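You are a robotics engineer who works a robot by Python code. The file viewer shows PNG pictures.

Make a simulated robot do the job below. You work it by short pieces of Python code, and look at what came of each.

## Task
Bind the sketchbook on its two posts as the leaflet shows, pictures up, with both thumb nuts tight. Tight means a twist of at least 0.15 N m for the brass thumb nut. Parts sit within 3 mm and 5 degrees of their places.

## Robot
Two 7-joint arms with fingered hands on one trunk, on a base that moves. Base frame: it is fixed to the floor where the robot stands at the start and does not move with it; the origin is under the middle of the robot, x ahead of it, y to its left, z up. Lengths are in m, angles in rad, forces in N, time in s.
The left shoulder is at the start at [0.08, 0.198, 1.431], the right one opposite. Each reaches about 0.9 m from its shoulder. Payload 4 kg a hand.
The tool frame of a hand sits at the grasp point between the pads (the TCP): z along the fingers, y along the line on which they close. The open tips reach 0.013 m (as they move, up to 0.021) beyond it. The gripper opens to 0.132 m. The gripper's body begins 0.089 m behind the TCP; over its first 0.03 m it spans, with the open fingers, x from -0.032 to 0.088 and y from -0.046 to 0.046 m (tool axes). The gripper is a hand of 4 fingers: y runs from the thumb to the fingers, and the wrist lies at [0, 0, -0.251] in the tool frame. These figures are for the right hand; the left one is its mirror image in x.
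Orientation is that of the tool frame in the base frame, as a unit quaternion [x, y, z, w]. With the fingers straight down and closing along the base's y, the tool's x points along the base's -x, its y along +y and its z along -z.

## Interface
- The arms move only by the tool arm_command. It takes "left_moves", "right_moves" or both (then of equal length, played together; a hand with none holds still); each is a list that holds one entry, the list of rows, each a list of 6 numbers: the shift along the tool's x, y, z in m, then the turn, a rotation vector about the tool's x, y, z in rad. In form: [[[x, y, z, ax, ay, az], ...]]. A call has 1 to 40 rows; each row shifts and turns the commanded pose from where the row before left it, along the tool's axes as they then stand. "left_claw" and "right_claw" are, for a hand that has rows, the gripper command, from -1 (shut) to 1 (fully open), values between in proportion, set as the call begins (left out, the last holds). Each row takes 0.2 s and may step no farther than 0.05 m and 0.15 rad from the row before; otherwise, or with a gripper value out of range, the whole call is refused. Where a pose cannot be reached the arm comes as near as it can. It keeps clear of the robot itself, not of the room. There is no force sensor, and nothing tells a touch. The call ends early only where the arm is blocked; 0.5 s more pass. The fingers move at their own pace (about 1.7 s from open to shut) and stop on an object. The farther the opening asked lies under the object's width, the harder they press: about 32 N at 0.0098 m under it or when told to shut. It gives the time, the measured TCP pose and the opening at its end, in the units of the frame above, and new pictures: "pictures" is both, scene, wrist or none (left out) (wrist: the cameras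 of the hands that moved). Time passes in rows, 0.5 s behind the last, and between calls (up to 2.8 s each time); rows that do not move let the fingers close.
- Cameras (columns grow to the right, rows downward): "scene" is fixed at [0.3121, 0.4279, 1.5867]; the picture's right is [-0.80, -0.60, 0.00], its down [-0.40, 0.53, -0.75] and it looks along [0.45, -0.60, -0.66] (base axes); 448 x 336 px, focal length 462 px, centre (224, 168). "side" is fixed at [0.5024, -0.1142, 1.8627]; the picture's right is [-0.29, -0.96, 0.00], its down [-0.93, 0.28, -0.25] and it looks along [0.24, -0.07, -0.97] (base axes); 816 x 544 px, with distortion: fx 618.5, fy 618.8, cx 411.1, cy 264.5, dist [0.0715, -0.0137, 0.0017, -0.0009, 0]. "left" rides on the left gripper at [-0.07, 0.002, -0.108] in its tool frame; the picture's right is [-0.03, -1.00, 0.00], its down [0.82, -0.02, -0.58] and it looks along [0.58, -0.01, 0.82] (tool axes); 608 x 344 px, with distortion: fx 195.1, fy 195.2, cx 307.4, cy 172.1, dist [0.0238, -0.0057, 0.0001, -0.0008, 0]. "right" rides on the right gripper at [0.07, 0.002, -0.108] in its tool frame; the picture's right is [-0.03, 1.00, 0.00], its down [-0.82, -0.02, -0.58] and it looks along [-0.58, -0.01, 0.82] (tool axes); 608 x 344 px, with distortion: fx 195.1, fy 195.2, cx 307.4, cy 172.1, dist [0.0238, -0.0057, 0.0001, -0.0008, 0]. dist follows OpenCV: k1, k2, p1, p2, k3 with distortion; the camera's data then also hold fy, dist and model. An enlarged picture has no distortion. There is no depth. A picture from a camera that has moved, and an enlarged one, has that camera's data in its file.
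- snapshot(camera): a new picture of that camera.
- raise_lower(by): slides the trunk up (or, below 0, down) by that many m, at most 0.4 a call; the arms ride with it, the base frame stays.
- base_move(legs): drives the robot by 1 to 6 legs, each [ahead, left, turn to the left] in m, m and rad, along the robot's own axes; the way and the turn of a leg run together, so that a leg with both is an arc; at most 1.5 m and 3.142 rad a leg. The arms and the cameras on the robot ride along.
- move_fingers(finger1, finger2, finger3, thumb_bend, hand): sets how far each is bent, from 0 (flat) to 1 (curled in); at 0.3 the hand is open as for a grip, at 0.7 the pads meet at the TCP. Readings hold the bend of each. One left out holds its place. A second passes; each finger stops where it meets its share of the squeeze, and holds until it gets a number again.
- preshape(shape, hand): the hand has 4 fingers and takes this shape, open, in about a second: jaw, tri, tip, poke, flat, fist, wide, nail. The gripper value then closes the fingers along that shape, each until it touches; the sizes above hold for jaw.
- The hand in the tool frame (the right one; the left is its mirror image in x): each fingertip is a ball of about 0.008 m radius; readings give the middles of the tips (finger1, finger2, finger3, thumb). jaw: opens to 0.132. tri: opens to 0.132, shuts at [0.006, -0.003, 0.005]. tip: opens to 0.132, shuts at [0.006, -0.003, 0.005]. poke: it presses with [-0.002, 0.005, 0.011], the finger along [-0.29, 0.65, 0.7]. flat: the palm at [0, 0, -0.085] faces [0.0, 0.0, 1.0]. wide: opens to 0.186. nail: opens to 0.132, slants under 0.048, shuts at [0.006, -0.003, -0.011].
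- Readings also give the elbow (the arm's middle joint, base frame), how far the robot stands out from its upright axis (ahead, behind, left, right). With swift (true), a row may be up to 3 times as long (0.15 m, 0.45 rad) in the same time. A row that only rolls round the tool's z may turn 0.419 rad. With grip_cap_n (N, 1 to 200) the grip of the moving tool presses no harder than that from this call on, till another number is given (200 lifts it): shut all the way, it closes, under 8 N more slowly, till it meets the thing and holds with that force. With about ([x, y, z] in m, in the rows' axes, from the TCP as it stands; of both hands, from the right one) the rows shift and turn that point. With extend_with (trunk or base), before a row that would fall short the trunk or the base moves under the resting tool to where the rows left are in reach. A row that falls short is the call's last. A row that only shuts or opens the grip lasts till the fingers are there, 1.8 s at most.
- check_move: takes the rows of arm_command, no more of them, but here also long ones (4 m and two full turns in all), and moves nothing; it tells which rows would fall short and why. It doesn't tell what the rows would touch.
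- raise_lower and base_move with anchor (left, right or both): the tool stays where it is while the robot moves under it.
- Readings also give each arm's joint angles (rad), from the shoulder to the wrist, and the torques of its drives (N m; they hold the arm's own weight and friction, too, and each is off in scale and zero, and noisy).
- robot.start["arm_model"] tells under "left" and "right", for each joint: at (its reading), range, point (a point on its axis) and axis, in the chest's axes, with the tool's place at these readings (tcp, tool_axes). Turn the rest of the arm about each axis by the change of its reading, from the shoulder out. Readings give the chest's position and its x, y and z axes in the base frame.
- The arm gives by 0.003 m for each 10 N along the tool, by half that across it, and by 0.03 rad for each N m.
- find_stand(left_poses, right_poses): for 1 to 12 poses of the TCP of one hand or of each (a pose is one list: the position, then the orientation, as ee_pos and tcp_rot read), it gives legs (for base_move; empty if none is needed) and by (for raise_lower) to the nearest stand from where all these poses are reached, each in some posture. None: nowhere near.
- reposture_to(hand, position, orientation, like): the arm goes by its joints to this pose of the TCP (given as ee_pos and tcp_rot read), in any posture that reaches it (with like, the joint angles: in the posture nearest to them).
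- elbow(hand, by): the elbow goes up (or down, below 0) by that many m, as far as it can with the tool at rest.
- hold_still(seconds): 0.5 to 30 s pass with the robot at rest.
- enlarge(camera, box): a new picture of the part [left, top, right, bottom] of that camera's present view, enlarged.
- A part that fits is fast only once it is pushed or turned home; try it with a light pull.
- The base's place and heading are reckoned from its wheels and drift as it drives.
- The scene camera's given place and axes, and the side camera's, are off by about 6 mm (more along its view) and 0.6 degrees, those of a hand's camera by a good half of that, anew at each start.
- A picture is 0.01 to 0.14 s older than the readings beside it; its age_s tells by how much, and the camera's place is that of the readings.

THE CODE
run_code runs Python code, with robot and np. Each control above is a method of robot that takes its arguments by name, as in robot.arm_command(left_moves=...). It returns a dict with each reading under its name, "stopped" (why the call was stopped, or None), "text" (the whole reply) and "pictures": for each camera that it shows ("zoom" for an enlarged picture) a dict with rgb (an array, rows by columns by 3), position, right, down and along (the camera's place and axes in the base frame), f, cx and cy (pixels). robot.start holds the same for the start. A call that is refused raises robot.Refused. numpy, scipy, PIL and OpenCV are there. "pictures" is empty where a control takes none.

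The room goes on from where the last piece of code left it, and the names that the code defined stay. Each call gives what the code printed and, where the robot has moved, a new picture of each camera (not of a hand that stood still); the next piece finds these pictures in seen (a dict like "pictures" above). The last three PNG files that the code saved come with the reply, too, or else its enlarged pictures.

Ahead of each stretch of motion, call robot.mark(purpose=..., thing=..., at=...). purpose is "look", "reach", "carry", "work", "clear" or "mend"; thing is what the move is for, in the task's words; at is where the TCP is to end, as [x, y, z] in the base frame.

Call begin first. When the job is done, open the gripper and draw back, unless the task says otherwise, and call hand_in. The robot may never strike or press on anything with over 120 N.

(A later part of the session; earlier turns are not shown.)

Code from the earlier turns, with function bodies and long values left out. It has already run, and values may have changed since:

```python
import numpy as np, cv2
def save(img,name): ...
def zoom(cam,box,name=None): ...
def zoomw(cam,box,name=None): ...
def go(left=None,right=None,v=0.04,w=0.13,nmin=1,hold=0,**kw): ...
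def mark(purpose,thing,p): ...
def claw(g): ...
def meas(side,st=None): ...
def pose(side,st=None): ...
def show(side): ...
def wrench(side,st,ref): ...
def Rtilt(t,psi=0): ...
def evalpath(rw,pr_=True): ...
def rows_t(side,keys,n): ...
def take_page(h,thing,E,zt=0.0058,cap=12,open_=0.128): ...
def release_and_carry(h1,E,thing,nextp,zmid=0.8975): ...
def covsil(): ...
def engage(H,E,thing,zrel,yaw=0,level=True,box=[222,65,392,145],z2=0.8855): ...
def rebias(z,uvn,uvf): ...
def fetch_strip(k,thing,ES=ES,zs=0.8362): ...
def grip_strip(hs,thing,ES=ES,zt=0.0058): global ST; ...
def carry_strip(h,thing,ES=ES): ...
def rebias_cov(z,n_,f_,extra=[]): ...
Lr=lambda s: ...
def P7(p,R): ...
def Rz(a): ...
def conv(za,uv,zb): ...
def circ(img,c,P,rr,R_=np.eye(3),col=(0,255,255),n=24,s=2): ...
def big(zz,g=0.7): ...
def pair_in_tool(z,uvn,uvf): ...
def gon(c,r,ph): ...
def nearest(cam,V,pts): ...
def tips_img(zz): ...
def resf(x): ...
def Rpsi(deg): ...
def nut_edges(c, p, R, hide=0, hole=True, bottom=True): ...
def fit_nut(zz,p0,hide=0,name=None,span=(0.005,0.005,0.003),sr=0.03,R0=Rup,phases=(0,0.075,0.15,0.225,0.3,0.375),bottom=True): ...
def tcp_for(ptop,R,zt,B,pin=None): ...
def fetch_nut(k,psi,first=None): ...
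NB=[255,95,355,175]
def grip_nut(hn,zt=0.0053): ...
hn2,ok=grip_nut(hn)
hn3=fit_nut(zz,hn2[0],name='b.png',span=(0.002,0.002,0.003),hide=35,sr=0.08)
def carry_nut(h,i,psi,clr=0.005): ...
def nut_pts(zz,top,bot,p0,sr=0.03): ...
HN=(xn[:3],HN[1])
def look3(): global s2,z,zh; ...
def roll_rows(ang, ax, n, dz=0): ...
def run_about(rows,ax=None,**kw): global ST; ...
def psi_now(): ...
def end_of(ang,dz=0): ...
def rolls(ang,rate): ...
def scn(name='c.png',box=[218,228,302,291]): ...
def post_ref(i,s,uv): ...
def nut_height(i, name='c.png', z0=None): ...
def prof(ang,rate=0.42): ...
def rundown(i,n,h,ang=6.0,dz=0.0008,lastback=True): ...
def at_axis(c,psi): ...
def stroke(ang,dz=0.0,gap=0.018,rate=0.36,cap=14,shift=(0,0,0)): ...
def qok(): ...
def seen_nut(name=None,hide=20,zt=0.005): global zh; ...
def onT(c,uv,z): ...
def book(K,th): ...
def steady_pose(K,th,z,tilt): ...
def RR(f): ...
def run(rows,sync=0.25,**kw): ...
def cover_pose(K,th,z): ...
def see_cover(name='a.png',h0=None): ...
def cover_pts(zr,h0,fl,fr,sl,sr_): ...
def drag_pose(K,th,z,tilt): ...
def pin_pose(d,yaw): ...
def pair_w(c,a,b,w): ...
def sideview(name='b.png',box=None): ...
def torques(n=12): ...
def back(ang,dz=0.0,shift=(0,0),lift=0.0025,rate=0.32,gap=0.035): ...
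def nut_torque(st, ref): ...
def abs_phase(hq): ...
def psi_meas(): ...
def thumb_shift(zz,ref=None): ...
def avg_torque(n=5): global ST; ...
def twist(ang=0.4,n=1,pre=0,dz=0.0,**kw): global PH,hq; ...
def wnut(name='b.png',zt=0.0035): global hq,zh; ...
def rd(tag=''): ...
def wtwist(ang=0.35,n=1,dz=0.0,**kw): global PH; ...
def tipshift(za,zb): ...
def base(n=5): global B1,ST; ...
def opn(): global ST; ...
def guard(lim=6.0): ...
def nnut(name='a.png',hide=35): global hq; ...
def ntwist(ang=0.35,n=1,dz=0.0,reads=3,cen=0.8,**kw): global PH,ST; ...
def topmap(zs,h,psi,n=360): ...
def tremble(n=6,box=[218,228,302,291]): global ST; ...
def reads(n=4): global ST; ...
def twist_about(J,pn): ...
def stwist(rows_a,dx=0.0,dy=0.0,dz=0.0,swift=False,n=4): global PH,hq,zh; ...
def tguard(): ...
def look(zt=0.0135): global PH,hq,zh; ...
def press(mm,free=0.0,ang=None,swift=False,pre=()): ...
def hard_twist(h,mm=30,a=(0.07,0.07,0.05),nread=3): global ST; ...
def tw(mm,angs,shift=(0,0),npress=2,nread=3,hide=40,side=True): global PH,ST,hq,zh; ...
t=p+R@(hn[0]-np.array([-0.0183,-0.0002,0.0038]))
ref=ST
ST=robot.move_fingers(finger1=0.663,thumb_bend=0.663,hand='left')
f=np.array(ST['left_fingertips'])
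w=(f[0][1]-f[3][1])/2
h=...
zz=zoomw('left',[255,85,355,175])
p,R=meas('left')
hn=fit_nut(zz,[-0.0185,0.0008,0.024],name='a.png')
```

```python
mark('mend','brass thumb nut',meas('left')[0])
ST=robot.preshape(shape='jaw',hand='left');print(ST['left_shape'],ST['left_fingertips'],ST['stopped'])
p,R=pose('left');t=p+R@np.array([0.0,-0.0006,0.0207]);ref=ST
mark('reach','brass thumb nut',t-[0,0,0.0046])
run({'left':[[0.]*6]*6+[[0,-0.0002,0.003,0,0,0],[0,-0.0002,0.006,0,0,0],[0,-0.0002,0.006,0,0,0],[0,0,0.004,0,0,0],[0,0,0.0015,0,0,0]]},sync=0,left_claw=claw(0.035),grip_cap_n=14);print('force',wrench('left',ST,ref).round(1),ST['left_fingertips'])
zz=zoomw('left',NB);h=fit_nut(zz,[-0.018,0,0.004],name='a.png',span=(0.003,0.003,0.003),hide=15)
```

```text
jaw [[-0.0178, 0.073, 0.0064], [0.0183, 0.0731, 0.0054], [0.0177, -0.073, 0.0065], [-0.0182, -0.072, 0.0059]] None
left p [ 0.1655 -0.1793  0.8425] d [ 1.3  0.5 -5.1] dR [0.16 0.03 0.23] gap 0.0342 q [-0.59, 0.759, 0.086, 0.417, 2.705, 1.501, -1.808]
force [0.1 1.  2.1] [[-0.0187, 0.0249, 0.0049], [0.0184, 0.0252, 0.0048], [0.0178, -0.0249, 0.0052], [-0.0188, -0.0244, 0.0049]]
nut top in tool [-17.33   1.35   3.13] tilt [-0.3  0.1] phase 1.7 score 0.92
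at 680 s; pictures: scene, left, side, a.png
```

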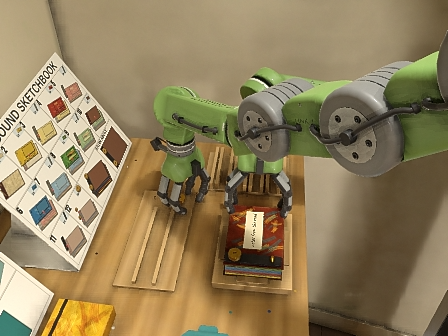

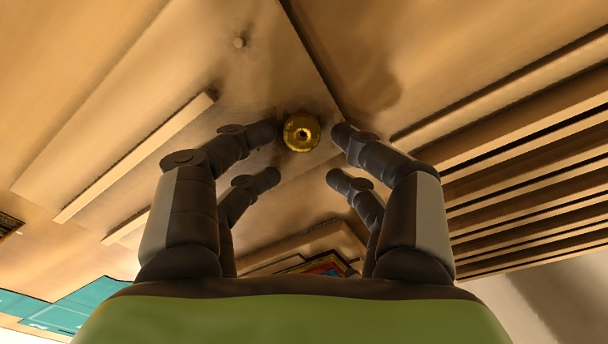

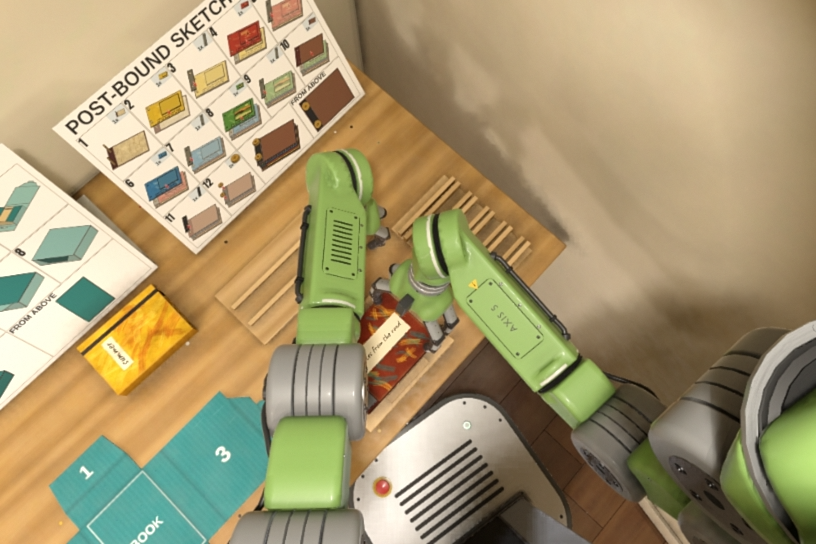

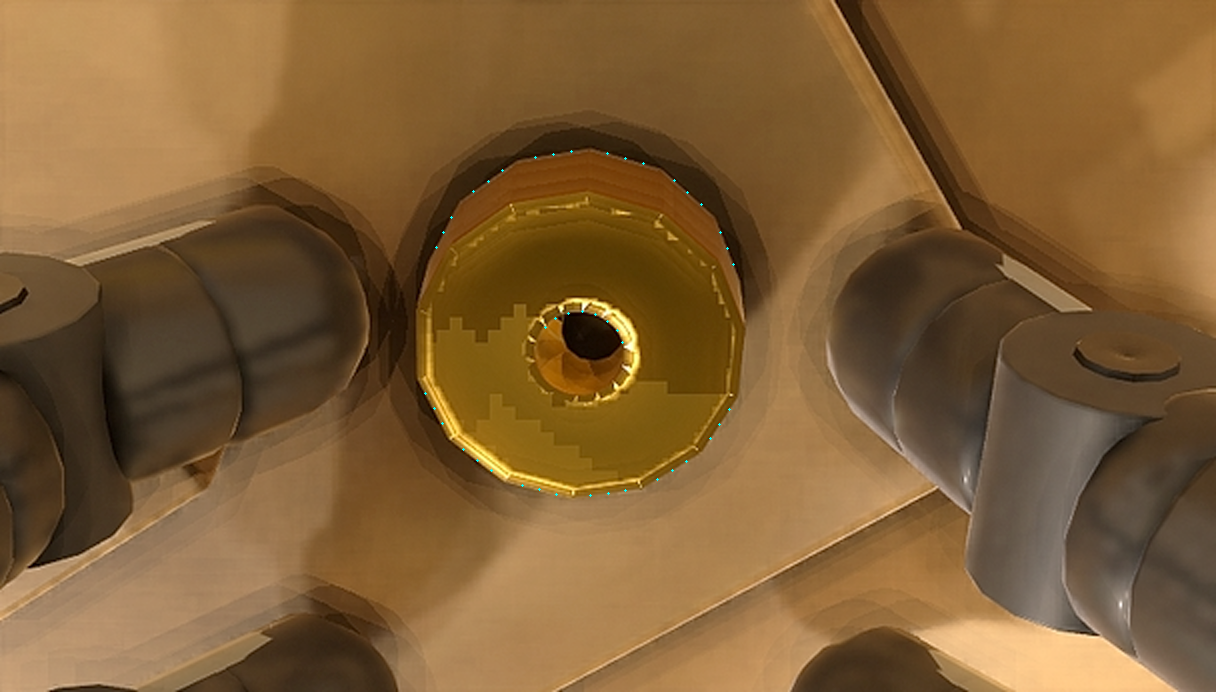

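```python
mark('reach','brass thumb nut',meas('left')[0])
run({'left':[[0.]*6]},sync=0,left_claw=-1,grip_cap_n=14);print(ST['left_fingertips'],ST['left_bend'])
zz=zoomw('left',NB);h=fit_nut(zz,h[0]-[0,0.001,0],name='b.png',span=(0.003,0.002,0.002),hide=35,sr=0.08)
f=np.array(ST['left_fingertips']);w=(f[0][1]-f[3][1])/2;print(w,wrench('left',ST,ref).round(1))
if 0.015<w<0.021 and h[0][2]<0.0058 and abs(h[0][0]+0.0183)<0.0025:
    mark('carry','brass thumb nut',meas('left')[0]+[0,0,0.02])
    run({'left':[[0.0003,0.0003,-0.002,0,0,0],[0.0003,0.0003,-0.003,0,0,0],[0,0,-0.004,0,0,0],[0,0,-0.005,0,0,0],[0,0,-0.006,0,0,0]]},sync=0);print(ST['left_fingertips'])
    zz=zoomw('left',NB);h=fit_nut(zz,h[0],name='a.png',span=(0.003,0.003,0.003),hide=35,sr=0.08)
```

```text
left p [ 0.165  -0.1811  0.8472] d [ 0.8 -1.3 -0.4] dR [-0.22 -0.13  0.11] gap 0.0037 q [-0.592, 0.749, 0.099, 0.428, 2.702, 1.511, -1.812]
[[-0.0181, 0.0179, 0.0059], [0.0178, 0.0097, 0.0061], [0.0184, -0.0083, 0.0048], [-0.018, -0.0133, 0.0069]] [0.64, 0.68, 0.69, 0.69]
nut top in tool [-14.66   2.35  10.58] tilt [-0.   1.5] phase 19.4 score 0.55
0.0156 [-3.9  1.7 14.8]
at 683 s; pictures: scene, left, side, b.png
```

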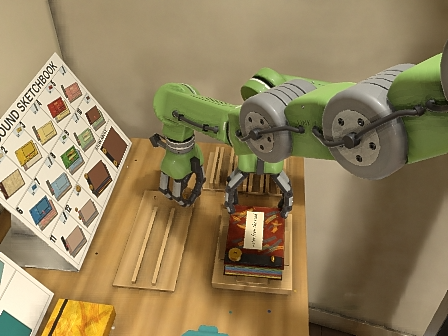

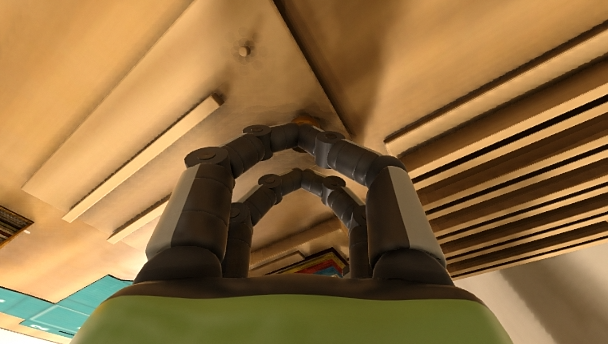

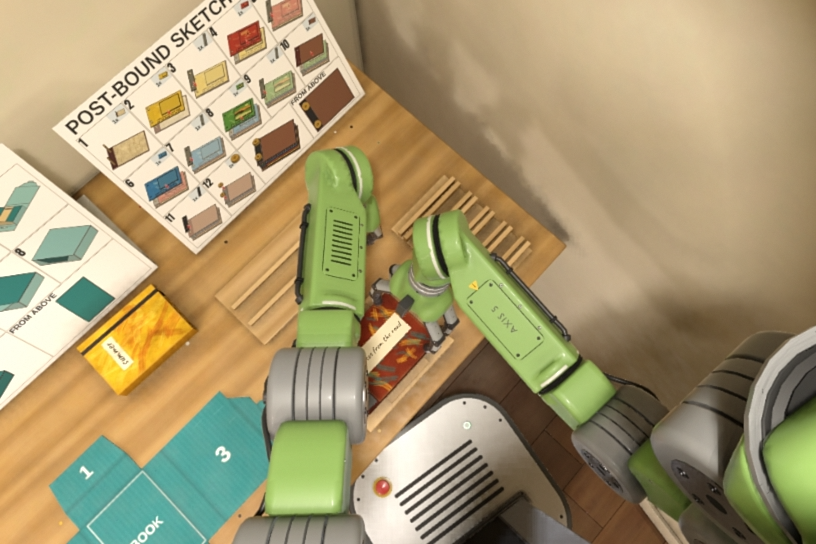

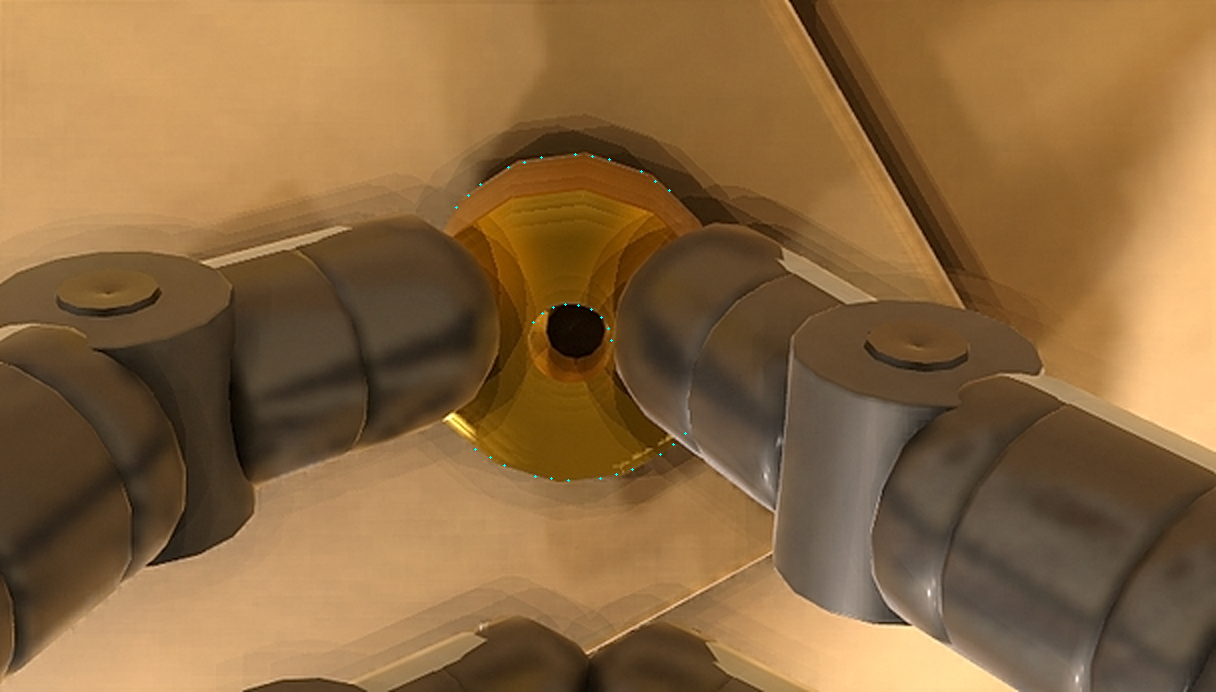

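```python
import re
mark('mend','brass thumb nut',pose('left')[0]-[0,0,0.004])
run({'left':[[0.]*6,[0.0006,0.0,-0.001,0,0,0]]},sync=0,left_claw=claw(0.034),grip_cap_n=14);print(ST['left_fingertips'],wrench('left',ST,ref).round(1))
zz=zoomw('left',NB);h=fit_nut(zz,[-0.018,0.0005,0.004],name='a.png',span=(0.003,0.003,0.003),hide=15)
if h[0][2]<0.0052 and abs(h[0][0]+0.0183)<0.002 and abs(h[0][1])<0.002:
    mark('reach','brass thumb nut',meas('left')[0])
    run({'left':[[0.]*6]},sync=0,left_claw=-1,grip_cap_n=5);print(ST['left_fingertips'],ST['left_bend'],wrench('left',ST,ref).round(1))
    zz=zoomw('left',NB);h=fit_nut(zz,h[0],name='b.png',span=(0.003,0.002,0.003),hide=35,sr=0.08)
```

```text
left p [ 0.1651 -0.1786  0.8436] d [ 1.5  0.8 -5. ] dR [ 0.   -0.    0.11] gap 0.0356 q [-0.59, 0.747, 0.098, 0.426, 2.702, 1.511, -1.813]
[[-0.0182, 0.0245, 0.0053], [0.0177, 0.0246, 0.0038], [0.0174, -0.0244, 0.0049], [-0.0179, -0.0254, 0.005]] [1.1 0.9 0.4]
nut top in tool [-17.2   -0.54   3.94] tilt [-0.4  0.7] phase 9.4 score 0.86
left p [ 0.1655 -0.1809  0.8468] d [ 1.9 -1.5 -1.8] dR [-0.22 -0.13  0.11] gap 0.0079 q [-0.59, 0.74, 0.108, 0.433, 2.698, 1.518, -1.817]
[[-0.0176, 0.0184, 0.006], [0.0181, 0.0096, 0.0044], [0.0184, -0.0097, 0.0053], [-0.0181, -0.0152, 0.0058]] [0.64, 0.69, 0.69, 0.67] [-1.6  0.3 11.4]
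nut top in tool [-13.94   1.57  11.71] tilt [0.9 1.5] phase 6.4 score 0.83
at 687 s; pictures: scene, side, a.png, b.png
```

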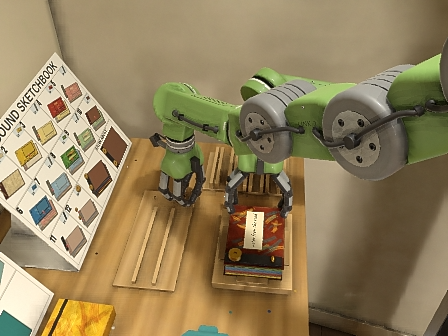

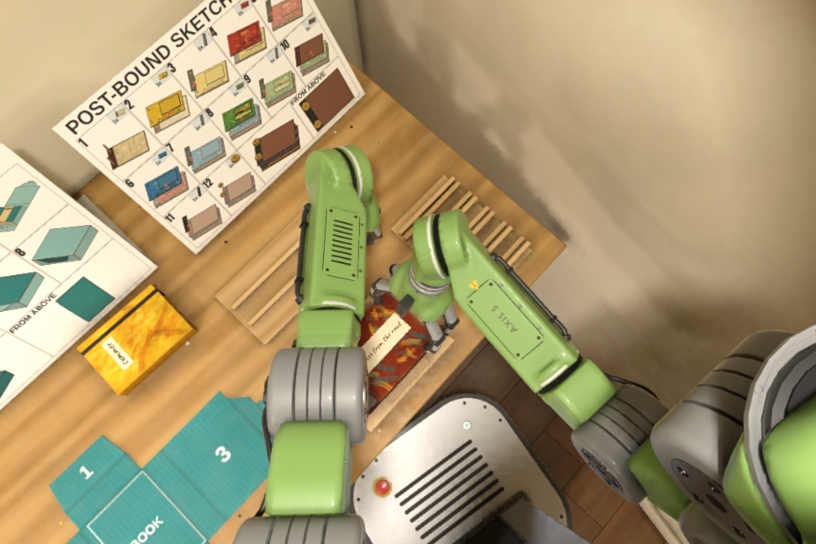

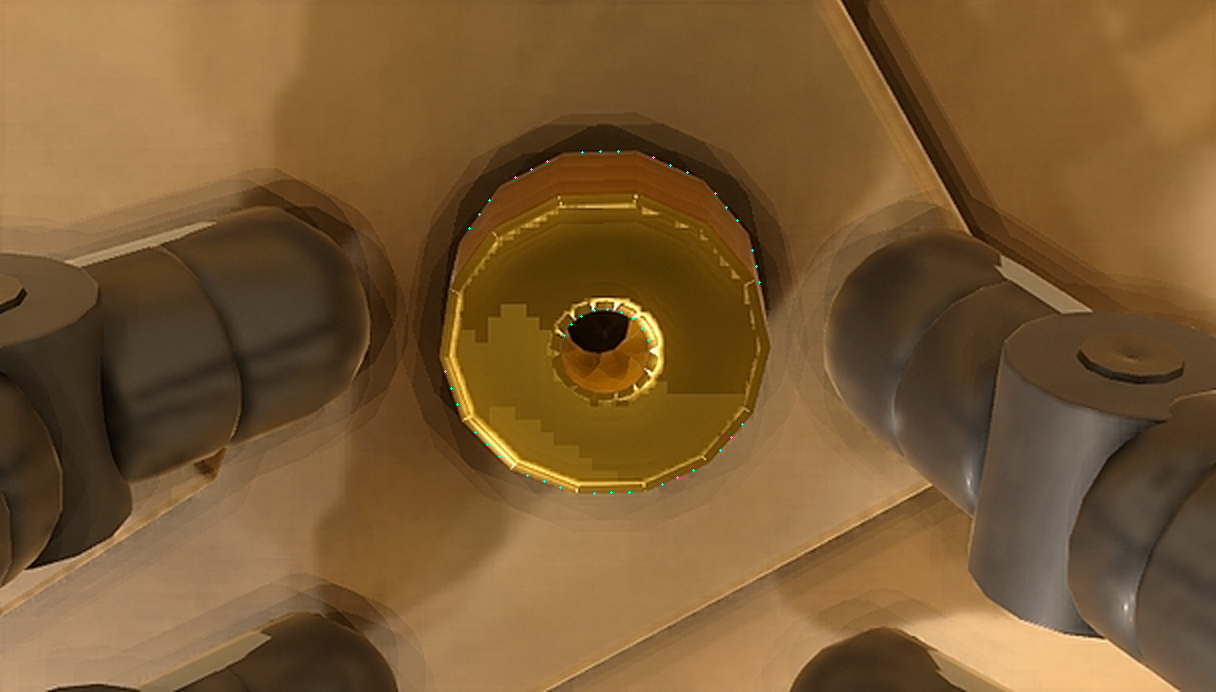

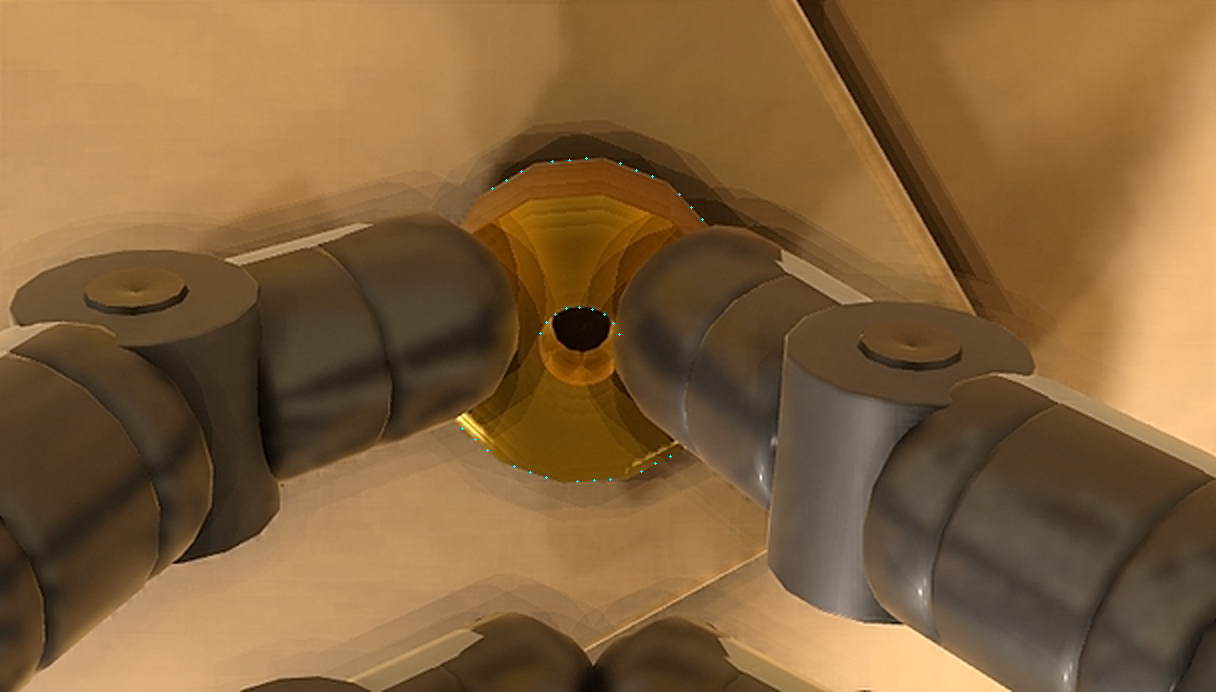

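```python
ST=robot.hold_still(seconds=0.5);show('left');print(ST['left_fingertips'],ST['left_bend'],wrench('left',ST,ref).round(1));print(ST['text'][:1500])
print(hn2[0],hn3[0],HN[0])
zz=zoomw('left',NB);save(big(zz,0.85),'a.png')
s=zoom('scene',[158,176,208,214]);save(big(s,0.8),'b.png')
```

```text
left p [ 0.1669 -0.1833  0.8521] d [ 3.3 -3.8  3.5] dR [-0.37 -0.58  0.11] gap 0.0014 q [-0.59, 0.733, 0.124, 0.442, 2.695, 1.527, -1.82]
[[-0.0178, 0.0136, 0.0055], [0.0181, 0.0047, 0.0045], [0.0186, -0.0051, 0.006], [-0.0185, -0.0078, 0.0051]] [0.67, 0.71, 0.71, 0.69] [-0.7 -0.6 18.5]
clock: 691.0
left_ee_pos: [0.8312, -0.1136, 0.8521]
left_tcp_rot: [0.04, 0.999, 0.0, 0.006]
left_finger_gap: 0.0014
left_shape: jaw
left_bend: [0.67, 0.71, 0.71, 0.69]
left_fingertips: [[-0.0178, 0.0136, 0.0055], [0.0181, 0.0047, 0.0045], [0.0186, -0.0051, 0.006], [-0.0185, -0.0078, 0.0051]]
left_joint angles: [-0.59, 0.733, 0.124, 0.442, 2.695, 1.527, -1.82]
left_joint torques: [0.96, 8.74, 4.93, 1.15, -0.24, -0.04, 0.02]
left_elbow: [0.5554, -0.0326, 1.2201]
right_ee_pos: [0.6655, -0.162, 0.8795]
right_tcp_rot: [0.862, -0.492, -0.107, -0.062]
right_finger_gap: 0.0884
right_shape: jaw
right_bend: [0.44, 0.41, 0.42, 0.44]
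right_fingertips: [[0.0181, 0.0502, 0.0057], [-0.0173, 0.0565, 0.0044], [-0.0185, -0.053, 0.0048], [0.0178, -0.0496, 0.0047]]
right_joint angles: [-0.112, -0.585, 0.888, 1.337, 2.702, 2.044, -0.775]
right_joint torques: [-0.54, 2.36, 6.18, 3.76, -0.23, -0.1, -0.06]
right_elbow: [0.4167, -0.3435, 1.14]
trunk travel left (down, up): [-0.833, 0.007]
robot x, y, heading: [0.2842, -0.1744, 0.313]
stands out: [0.627, 0.275, 0.291, 0.275]
chest position: [0.2854, -0.1754, 1.4273]
chest axes: [[0.9513, 0.3082, 0.0009], [-0.3082, 0.9513, 0.0007], [-0.0007, -0.0009, 1.0]]
[-0.0189  0.0005  0.0051] [-0.0192 -0.      0.0047] [-0.0184  0.0002  0.0046]
at 693 s; pictures: scene, side, a.png, b.png
```

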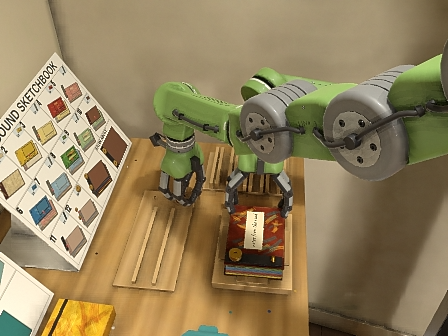

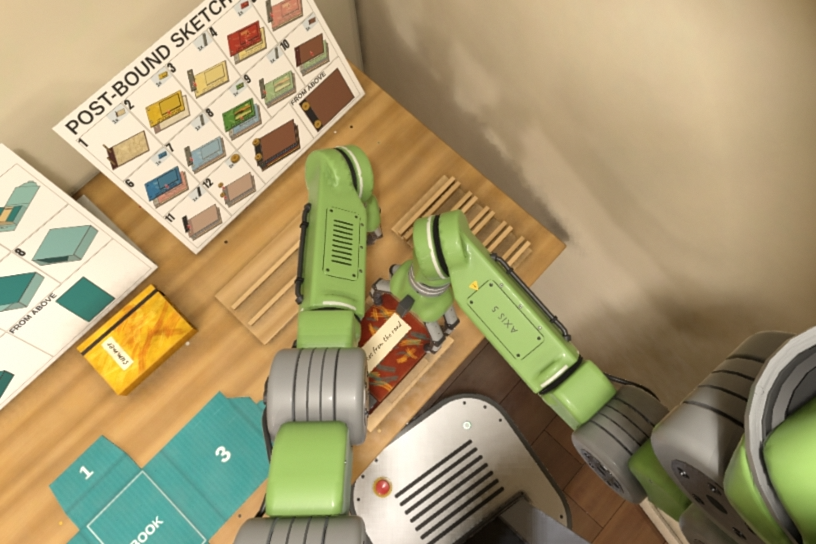

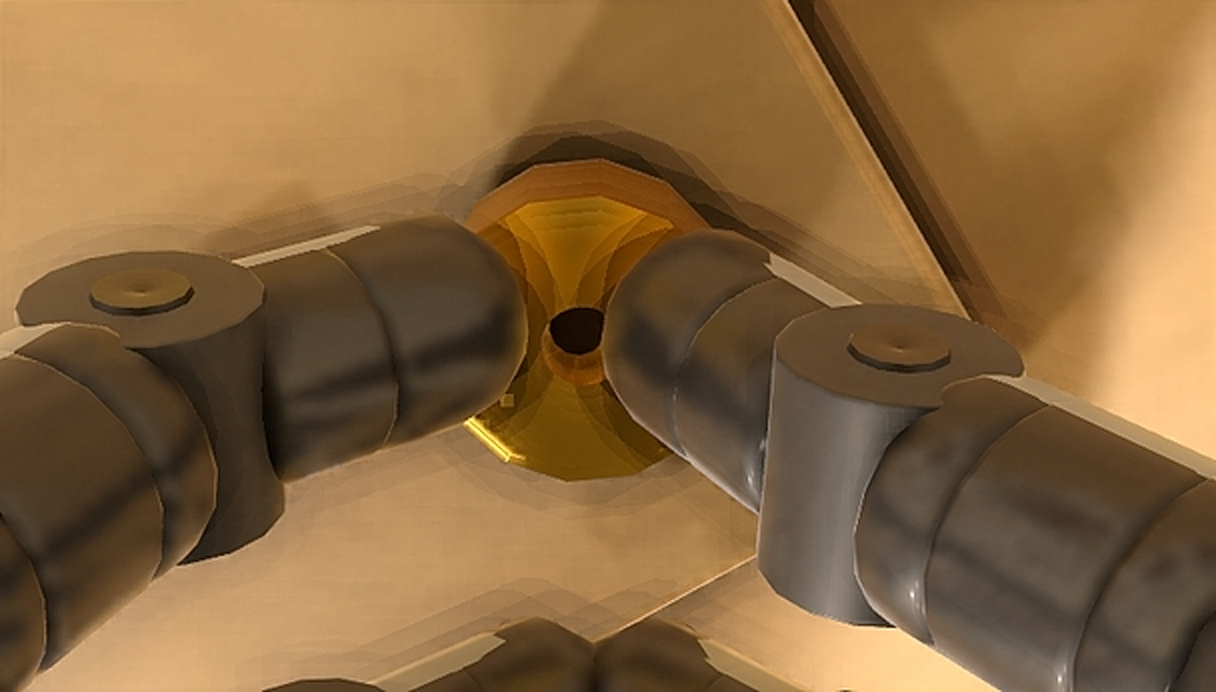

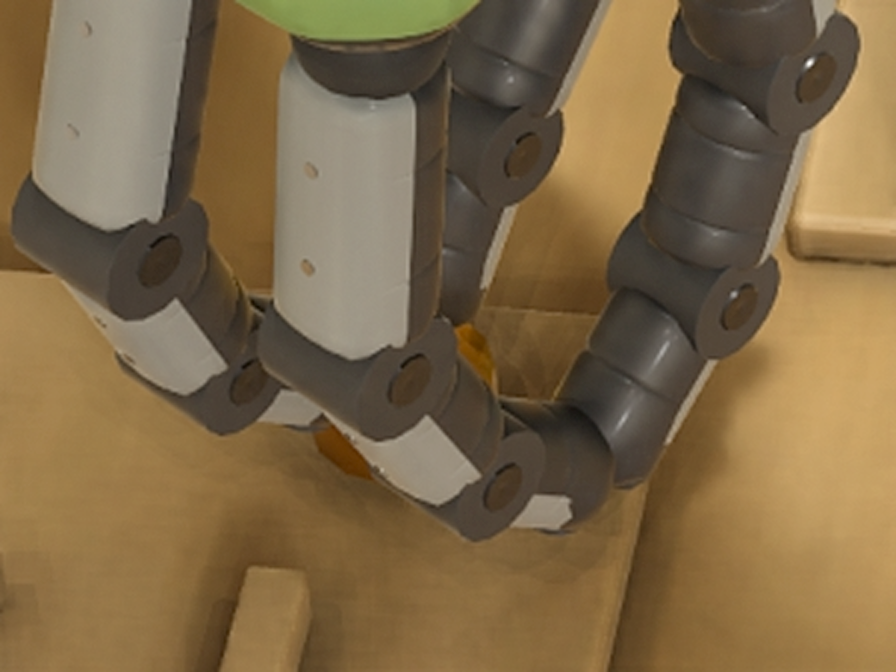

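```python
mark('mend','brass thumb nut',pose('left')[0]-[0,0,0.006])
ST=robot.move_fingers(finger1=0.60,thumb_bend=0.60,finger2=0.66,finger3=0.66,hand='left');print(ST['left_fingertips'],wrench('left',ST,ref).round(1));show('left')
zz=zoomw('left',NB);h=fit_nut(zz,[-0.0175,0.0005,0.004],name='a.png',span=(0.003,0.003,0.003),hide=15)
```

```text
[[-0.0175, 0.0224, 0.0061], [0.0175, 0.0106, 0.0049], [0.0179, -0.0118, 0.006], [-0.0188, -0.0208, 0.0056]] [0.4 1.1 2. ]
left p [ 0.1661 -0.1792  0.8423] d [ 2.4  0.3 -6.3] dR [-0.1   0.06  0.23] gap 0.0287 q [-0.588, 0.747, 0.098, 0.426, 2.702, 1.511, -1.815]
nut top in tool [-17.76   0.58   3.43] tilt [0.1 0.6] phase 4.6 score 0.88
at 695 s; pictures: scene, left, side, a.png
```

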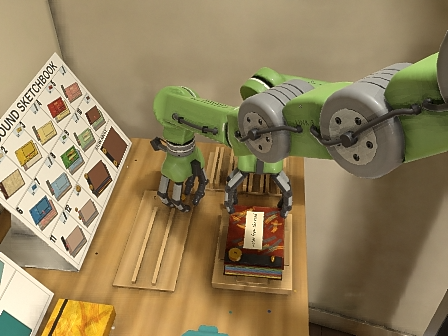

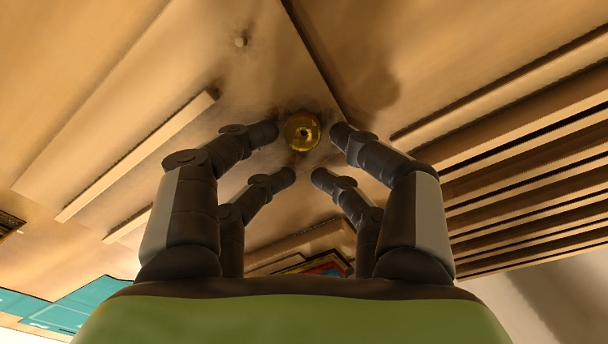

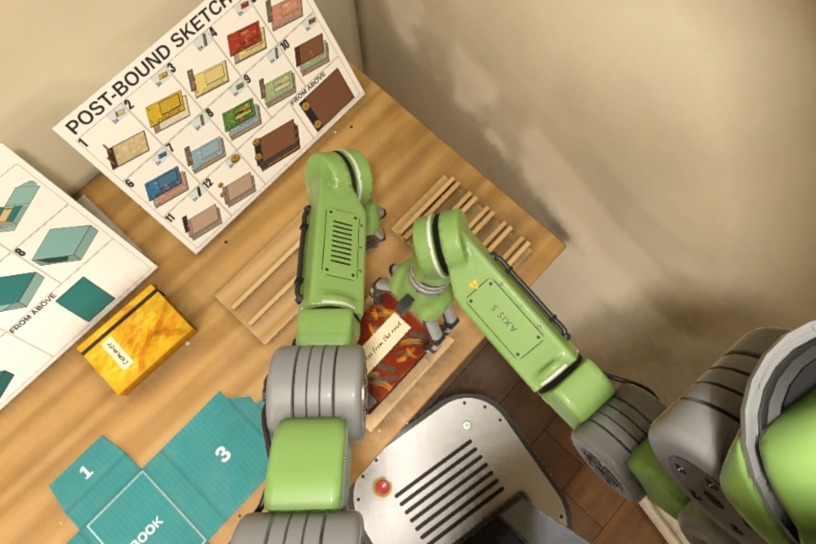

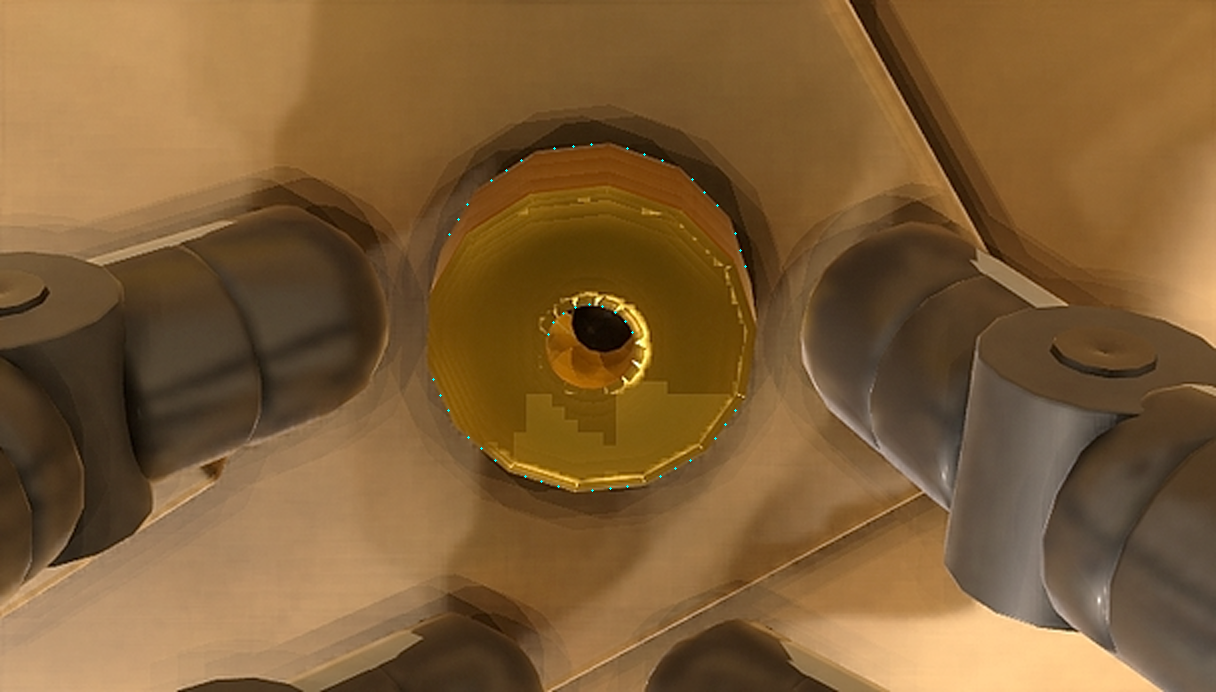

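```python
mark('reach','brass thumb nut',meas('left')[0])
run({'left':[[0.001,0.0,0.0004,0,0,0]]},sync=0,grip_cap_n=14);print(ST['left_shape'],ST['left_fingertips'],ST['left_bend'],wrench('left',ST,ref).round(1))
zz=zoomw('left',NB);h=fit_nut(zz,h[0],name='a.png',span=(0.003,0.003,0.003),hide=15)
ST=robot.move_fingers(finger1=0.650,thumb_bend=0.650,hand='left');show('left');print(ST['left_fingertips'],ST['left_bend'],wrench('left',ST,ref).round(1))
zz=zoomw('left',NB);h=fit_nut(zz,h[0],name='b.png',span=(0.003,0.002,0.003),hide=35,sr=0.08)
ST=robot.hold_still(seconds=0.5);show('left');print(ST['left_fingertips'],ST['left_bend'],wrench('left',ST,ref).round(1))
zz=zoomw('left',NB);h=fit_nut(zz,h[0],name='b.png',span=(0.003,0.002,0.003),hide=35,sr=0.08)
```

```text
left p [ 0.1643 -0.1778  0.8424] d [ 1.5  1.1 -5.8] dR [-0.03  0.16  0.23] gap 0.0336 q [-0.59, 0.738, 0.105, 0.431, 2.7, 1.515, -1.815]
fingers [[-0.0178, 0.024, 0.0048], [0.0181, 0.013, 0.0049], [0.0179, -0.0152, 0.0062], [-0.019, -0.0249, 0.0057]] [0.6, 0.66, 0.66, 0.6] [0.3 0.3 0.4]
nut top in tool [-18.71   0.82   3.23] tilt [-0.2  0.5] phase 4.3 score 0.86
left p [ 0.1655 -0.1785  0.8441] d [ 2.6  0.4 -4.1] dR [-0.16 -0.03  0.23] gap 0.0212 q [-0.59, 0.737, 0.106, 0.433, 2.7, 1.517, -1.815]
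[[-0.0177, 0.0186, 0.0057], [0.0181, 0.013, 0.0049], [0.0179, -0.0152, 0.0062], [-0.0193, -0.0179, 0.0062]] [0.63, 0.66, 0.66, 0.65] [0.  1.3 5.2]
nut top in tool [-17.98   0.69   4.2 ] tilt [-0.3  0.5] phase 4.3 score 0.88
left p [ 0.1652 -0.1783  0.8436] d [ 2.4  0.6 -4.6] dR [-0.16 -0.03  0.23] gap 0.0212 q [-0.59, 0.737, 0.106, 0.433, 2.698, 1.517, -1.815]
[[-0.0177, 0.0186, 0.0057], [0.0181, 0.013, 0.0049], [0.0179, -0.0152, 0.0062], [-0.0193, -0.0179, 0.0062]] [0.63, 0.66, 0.66, 0.65] [0.9 0.9 4. ]
nut top in tool [-18.43   0.7    4.  ] tilt [-0.1  0.7] phase 4.0 score 0.87
at 703 s; pictures: scene, left, side, a.png, b.png
```

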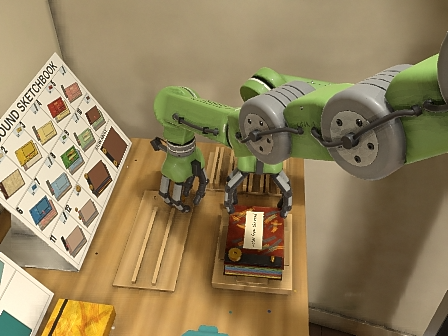

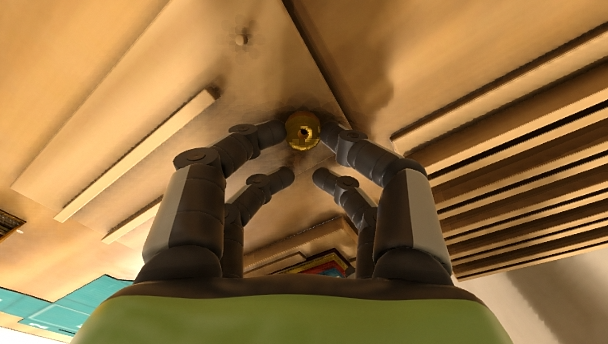

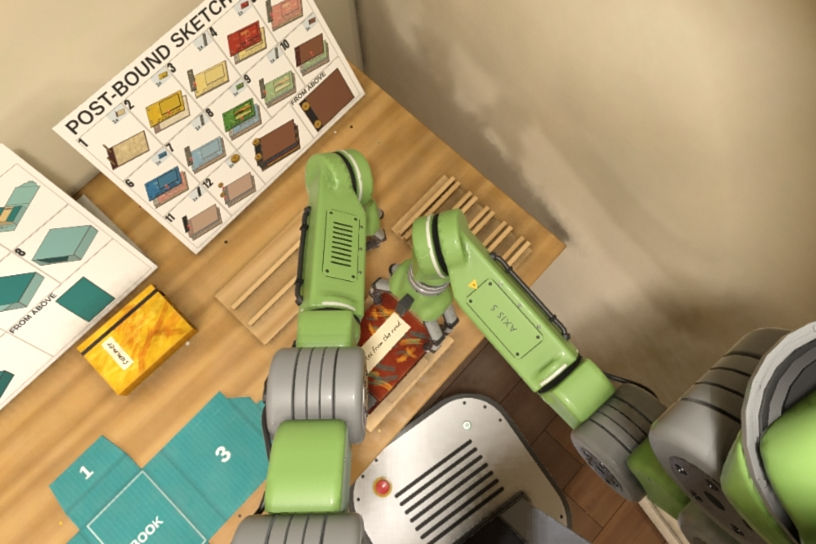

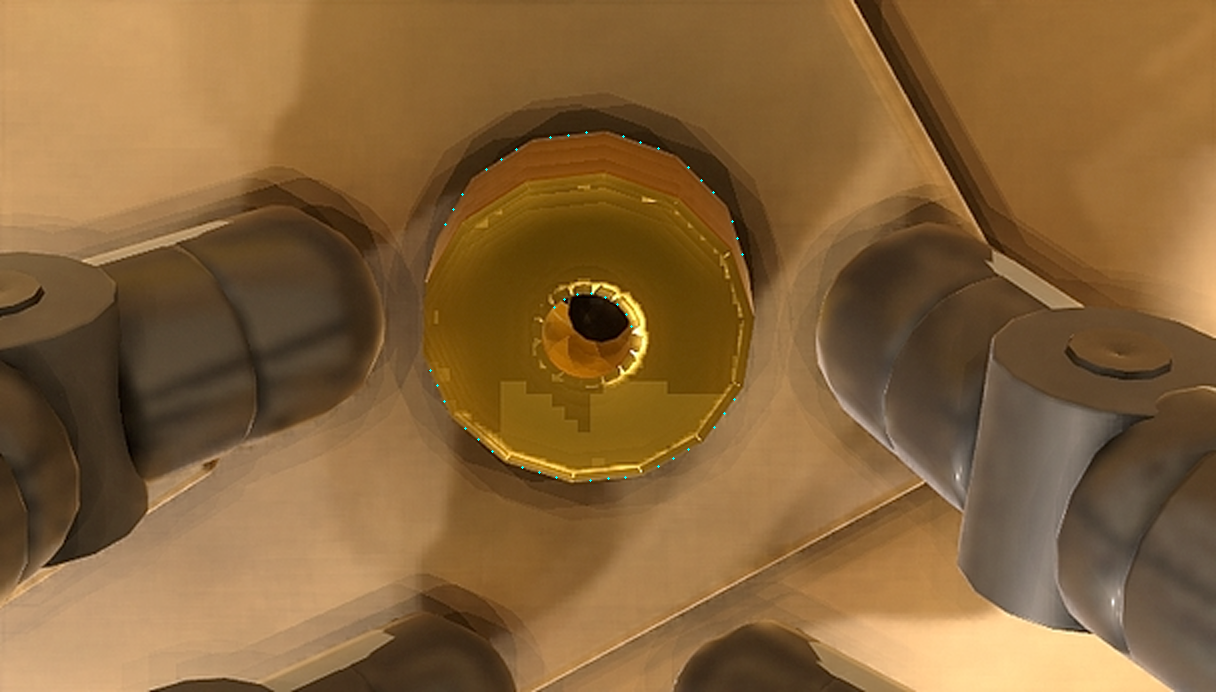

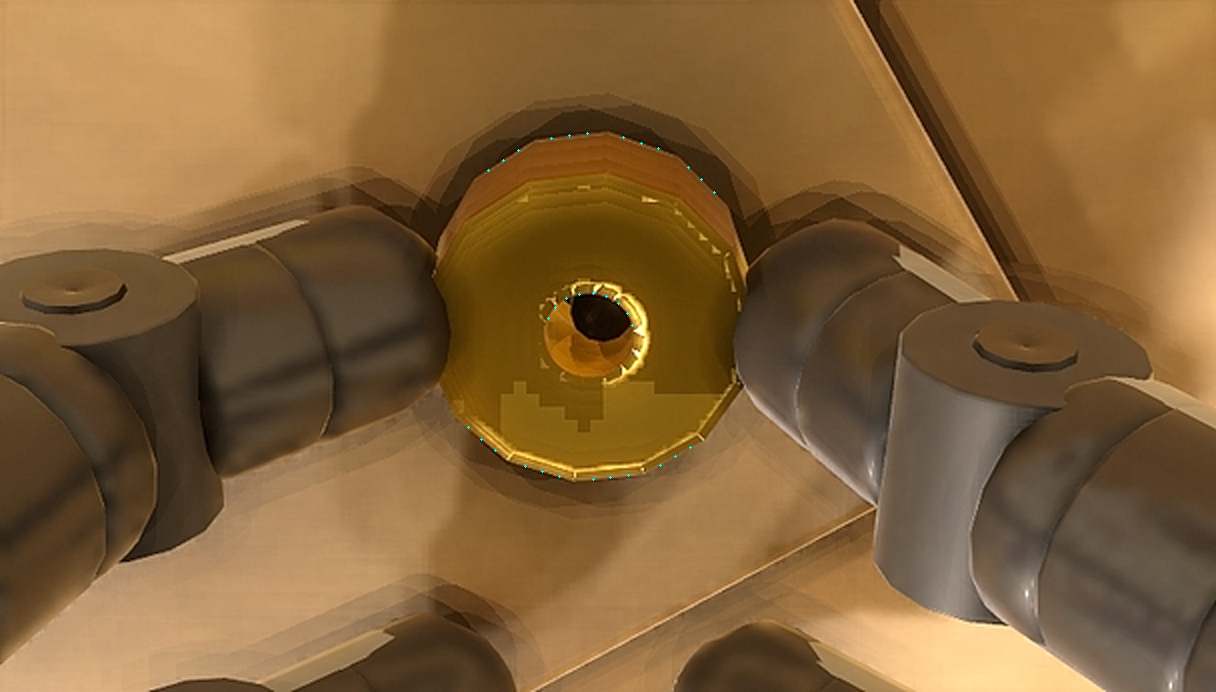

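```python
mark('carry','brass thumb nut',meas('left')[0]+[0,0,0.005])
run({'left':[[0,0,-0.001,0,0,0],[0,0,-0.0015,0,0,0],[0,0,-0.0018,0,0,0],[0,0,-0.0017,0,0,0]]},sync=0);print(ST['left_fingertips'],wrench('left',ST,ref).round(1))
zz=zoomw('left',NB);h=fit_nut(zz,h[0]+[0,0,0.001],name='a.png',span=(0.003,0.002,0.004),hide=35,sr=0.08)
```

```text
left p [ 0.1637 -0.178   0.8485] d [ 0.8  0.9 -5.7] dR [-0.06 -0.1   0.23] gap 0.019 q [-0.592, 0.693, 0.157, 0.463, 2.681, 1.562, -1.831]
[[-0.0182, 0.0166, 0.0054], [0.0181, 0.013, 0.0049], [0.0179, -0.0152, 0.0062], [-0.0174, -0.0167, 0.0048]] [0.9 2.  4.6]
nut top in tool [-19.18   1.02  10.32] tilt [0.6 0.5] phase 4.0 score 0.90
at 705 s; pictures: scene, left, side, a.png
```

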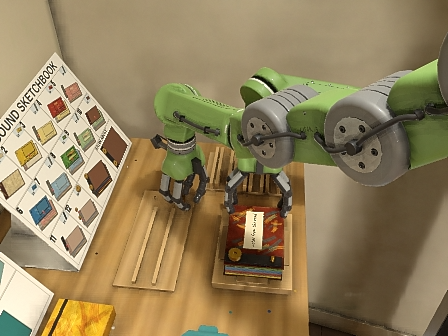

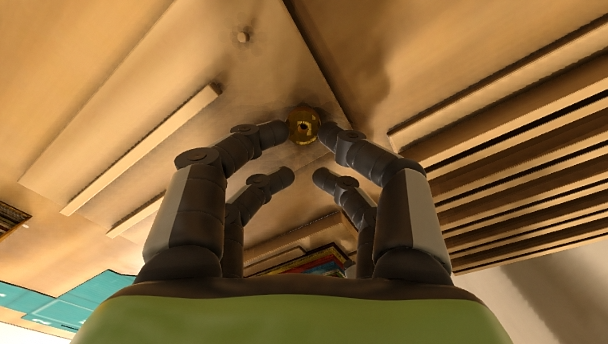

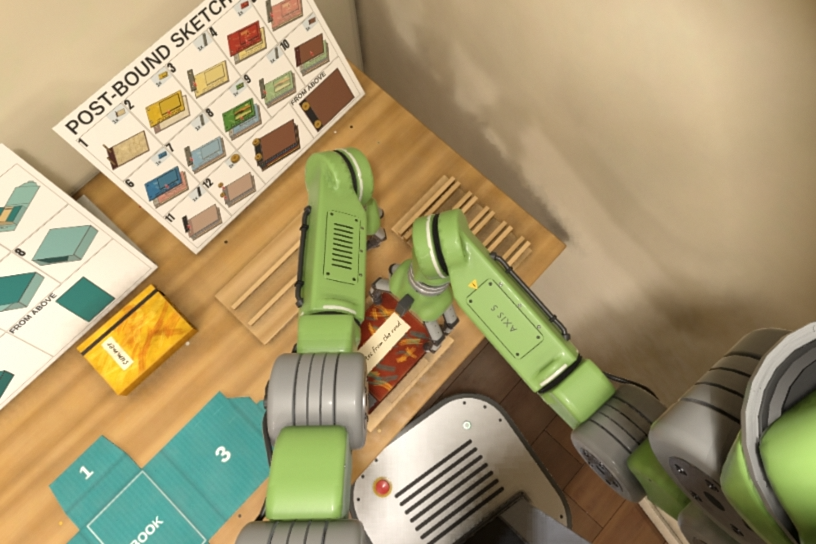

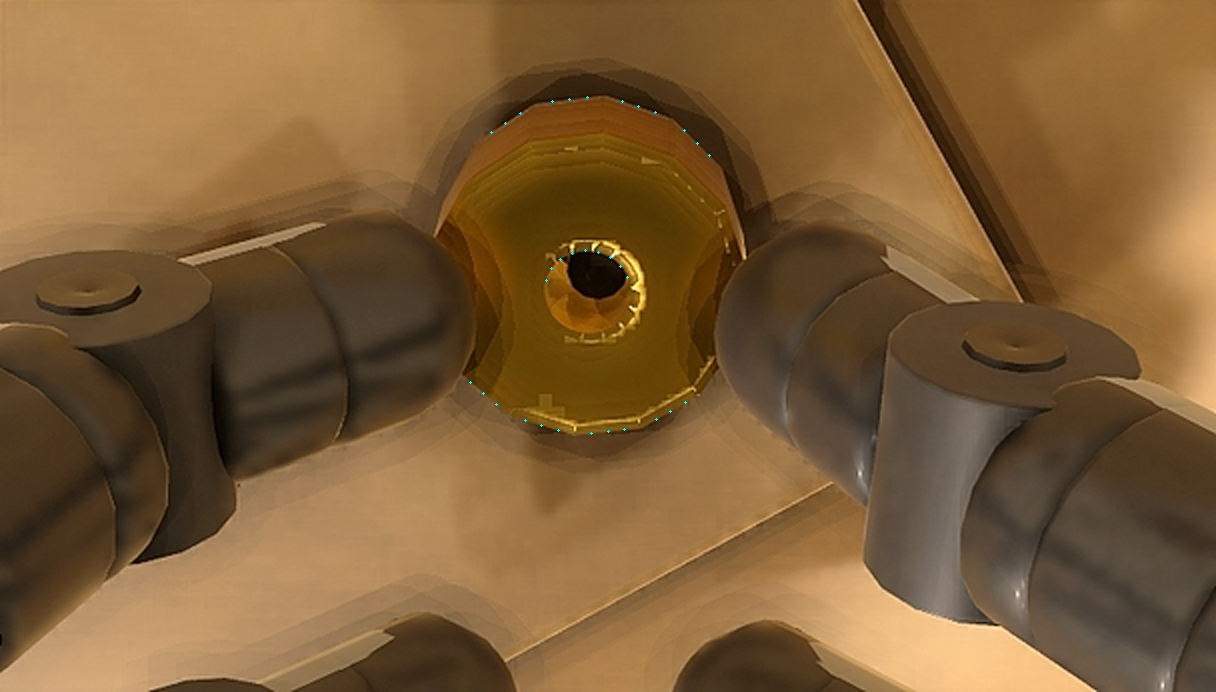

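```python
mark('mend','brass thumb nut',meas('left')[0]-[0,0,0.005])
run({'left':[[0.]*6,[0.]*6,[0,0,0.002,0,0,0],[0,0,0.0022,0,0,0]]},sync=0,left_claw=claw(0.034),grip_cap_n=14);print(ST['left_shape'],ST['left_fingertips'],wrench('left',ST,ref).round(1))
zz=zoomw('left',NB);h=fit_nut(zz,[-0.0186,0.001,0.0053],name='a.png',span=(0.003,0.003,0.003),hide=15)
```

```text
left p [ 0.163  -0.1771  0.8445] d [ 0.2  1.7 -5.5] dR [-0.1   0.06  0.23] gap 0.0325 q [-0.59, 0.721, 0.124, 0.442, 2.693, 1.532, -1.82]
jaw [[-0.0185, 0.0251, 0.0061], [0.0175, 0.0248, 0.0057], [0.0175, -0.0246, 0.0054], [-0.0183, -0.0246, 0.0044]] [ 0.2 -0.2  0.8]
nut top in tool [-19.24   0.82   5.06] tilt [-0.4  0.2] phase 4.2 score 0.89
at 707 s; pictures: scene, left, side, a.png
```

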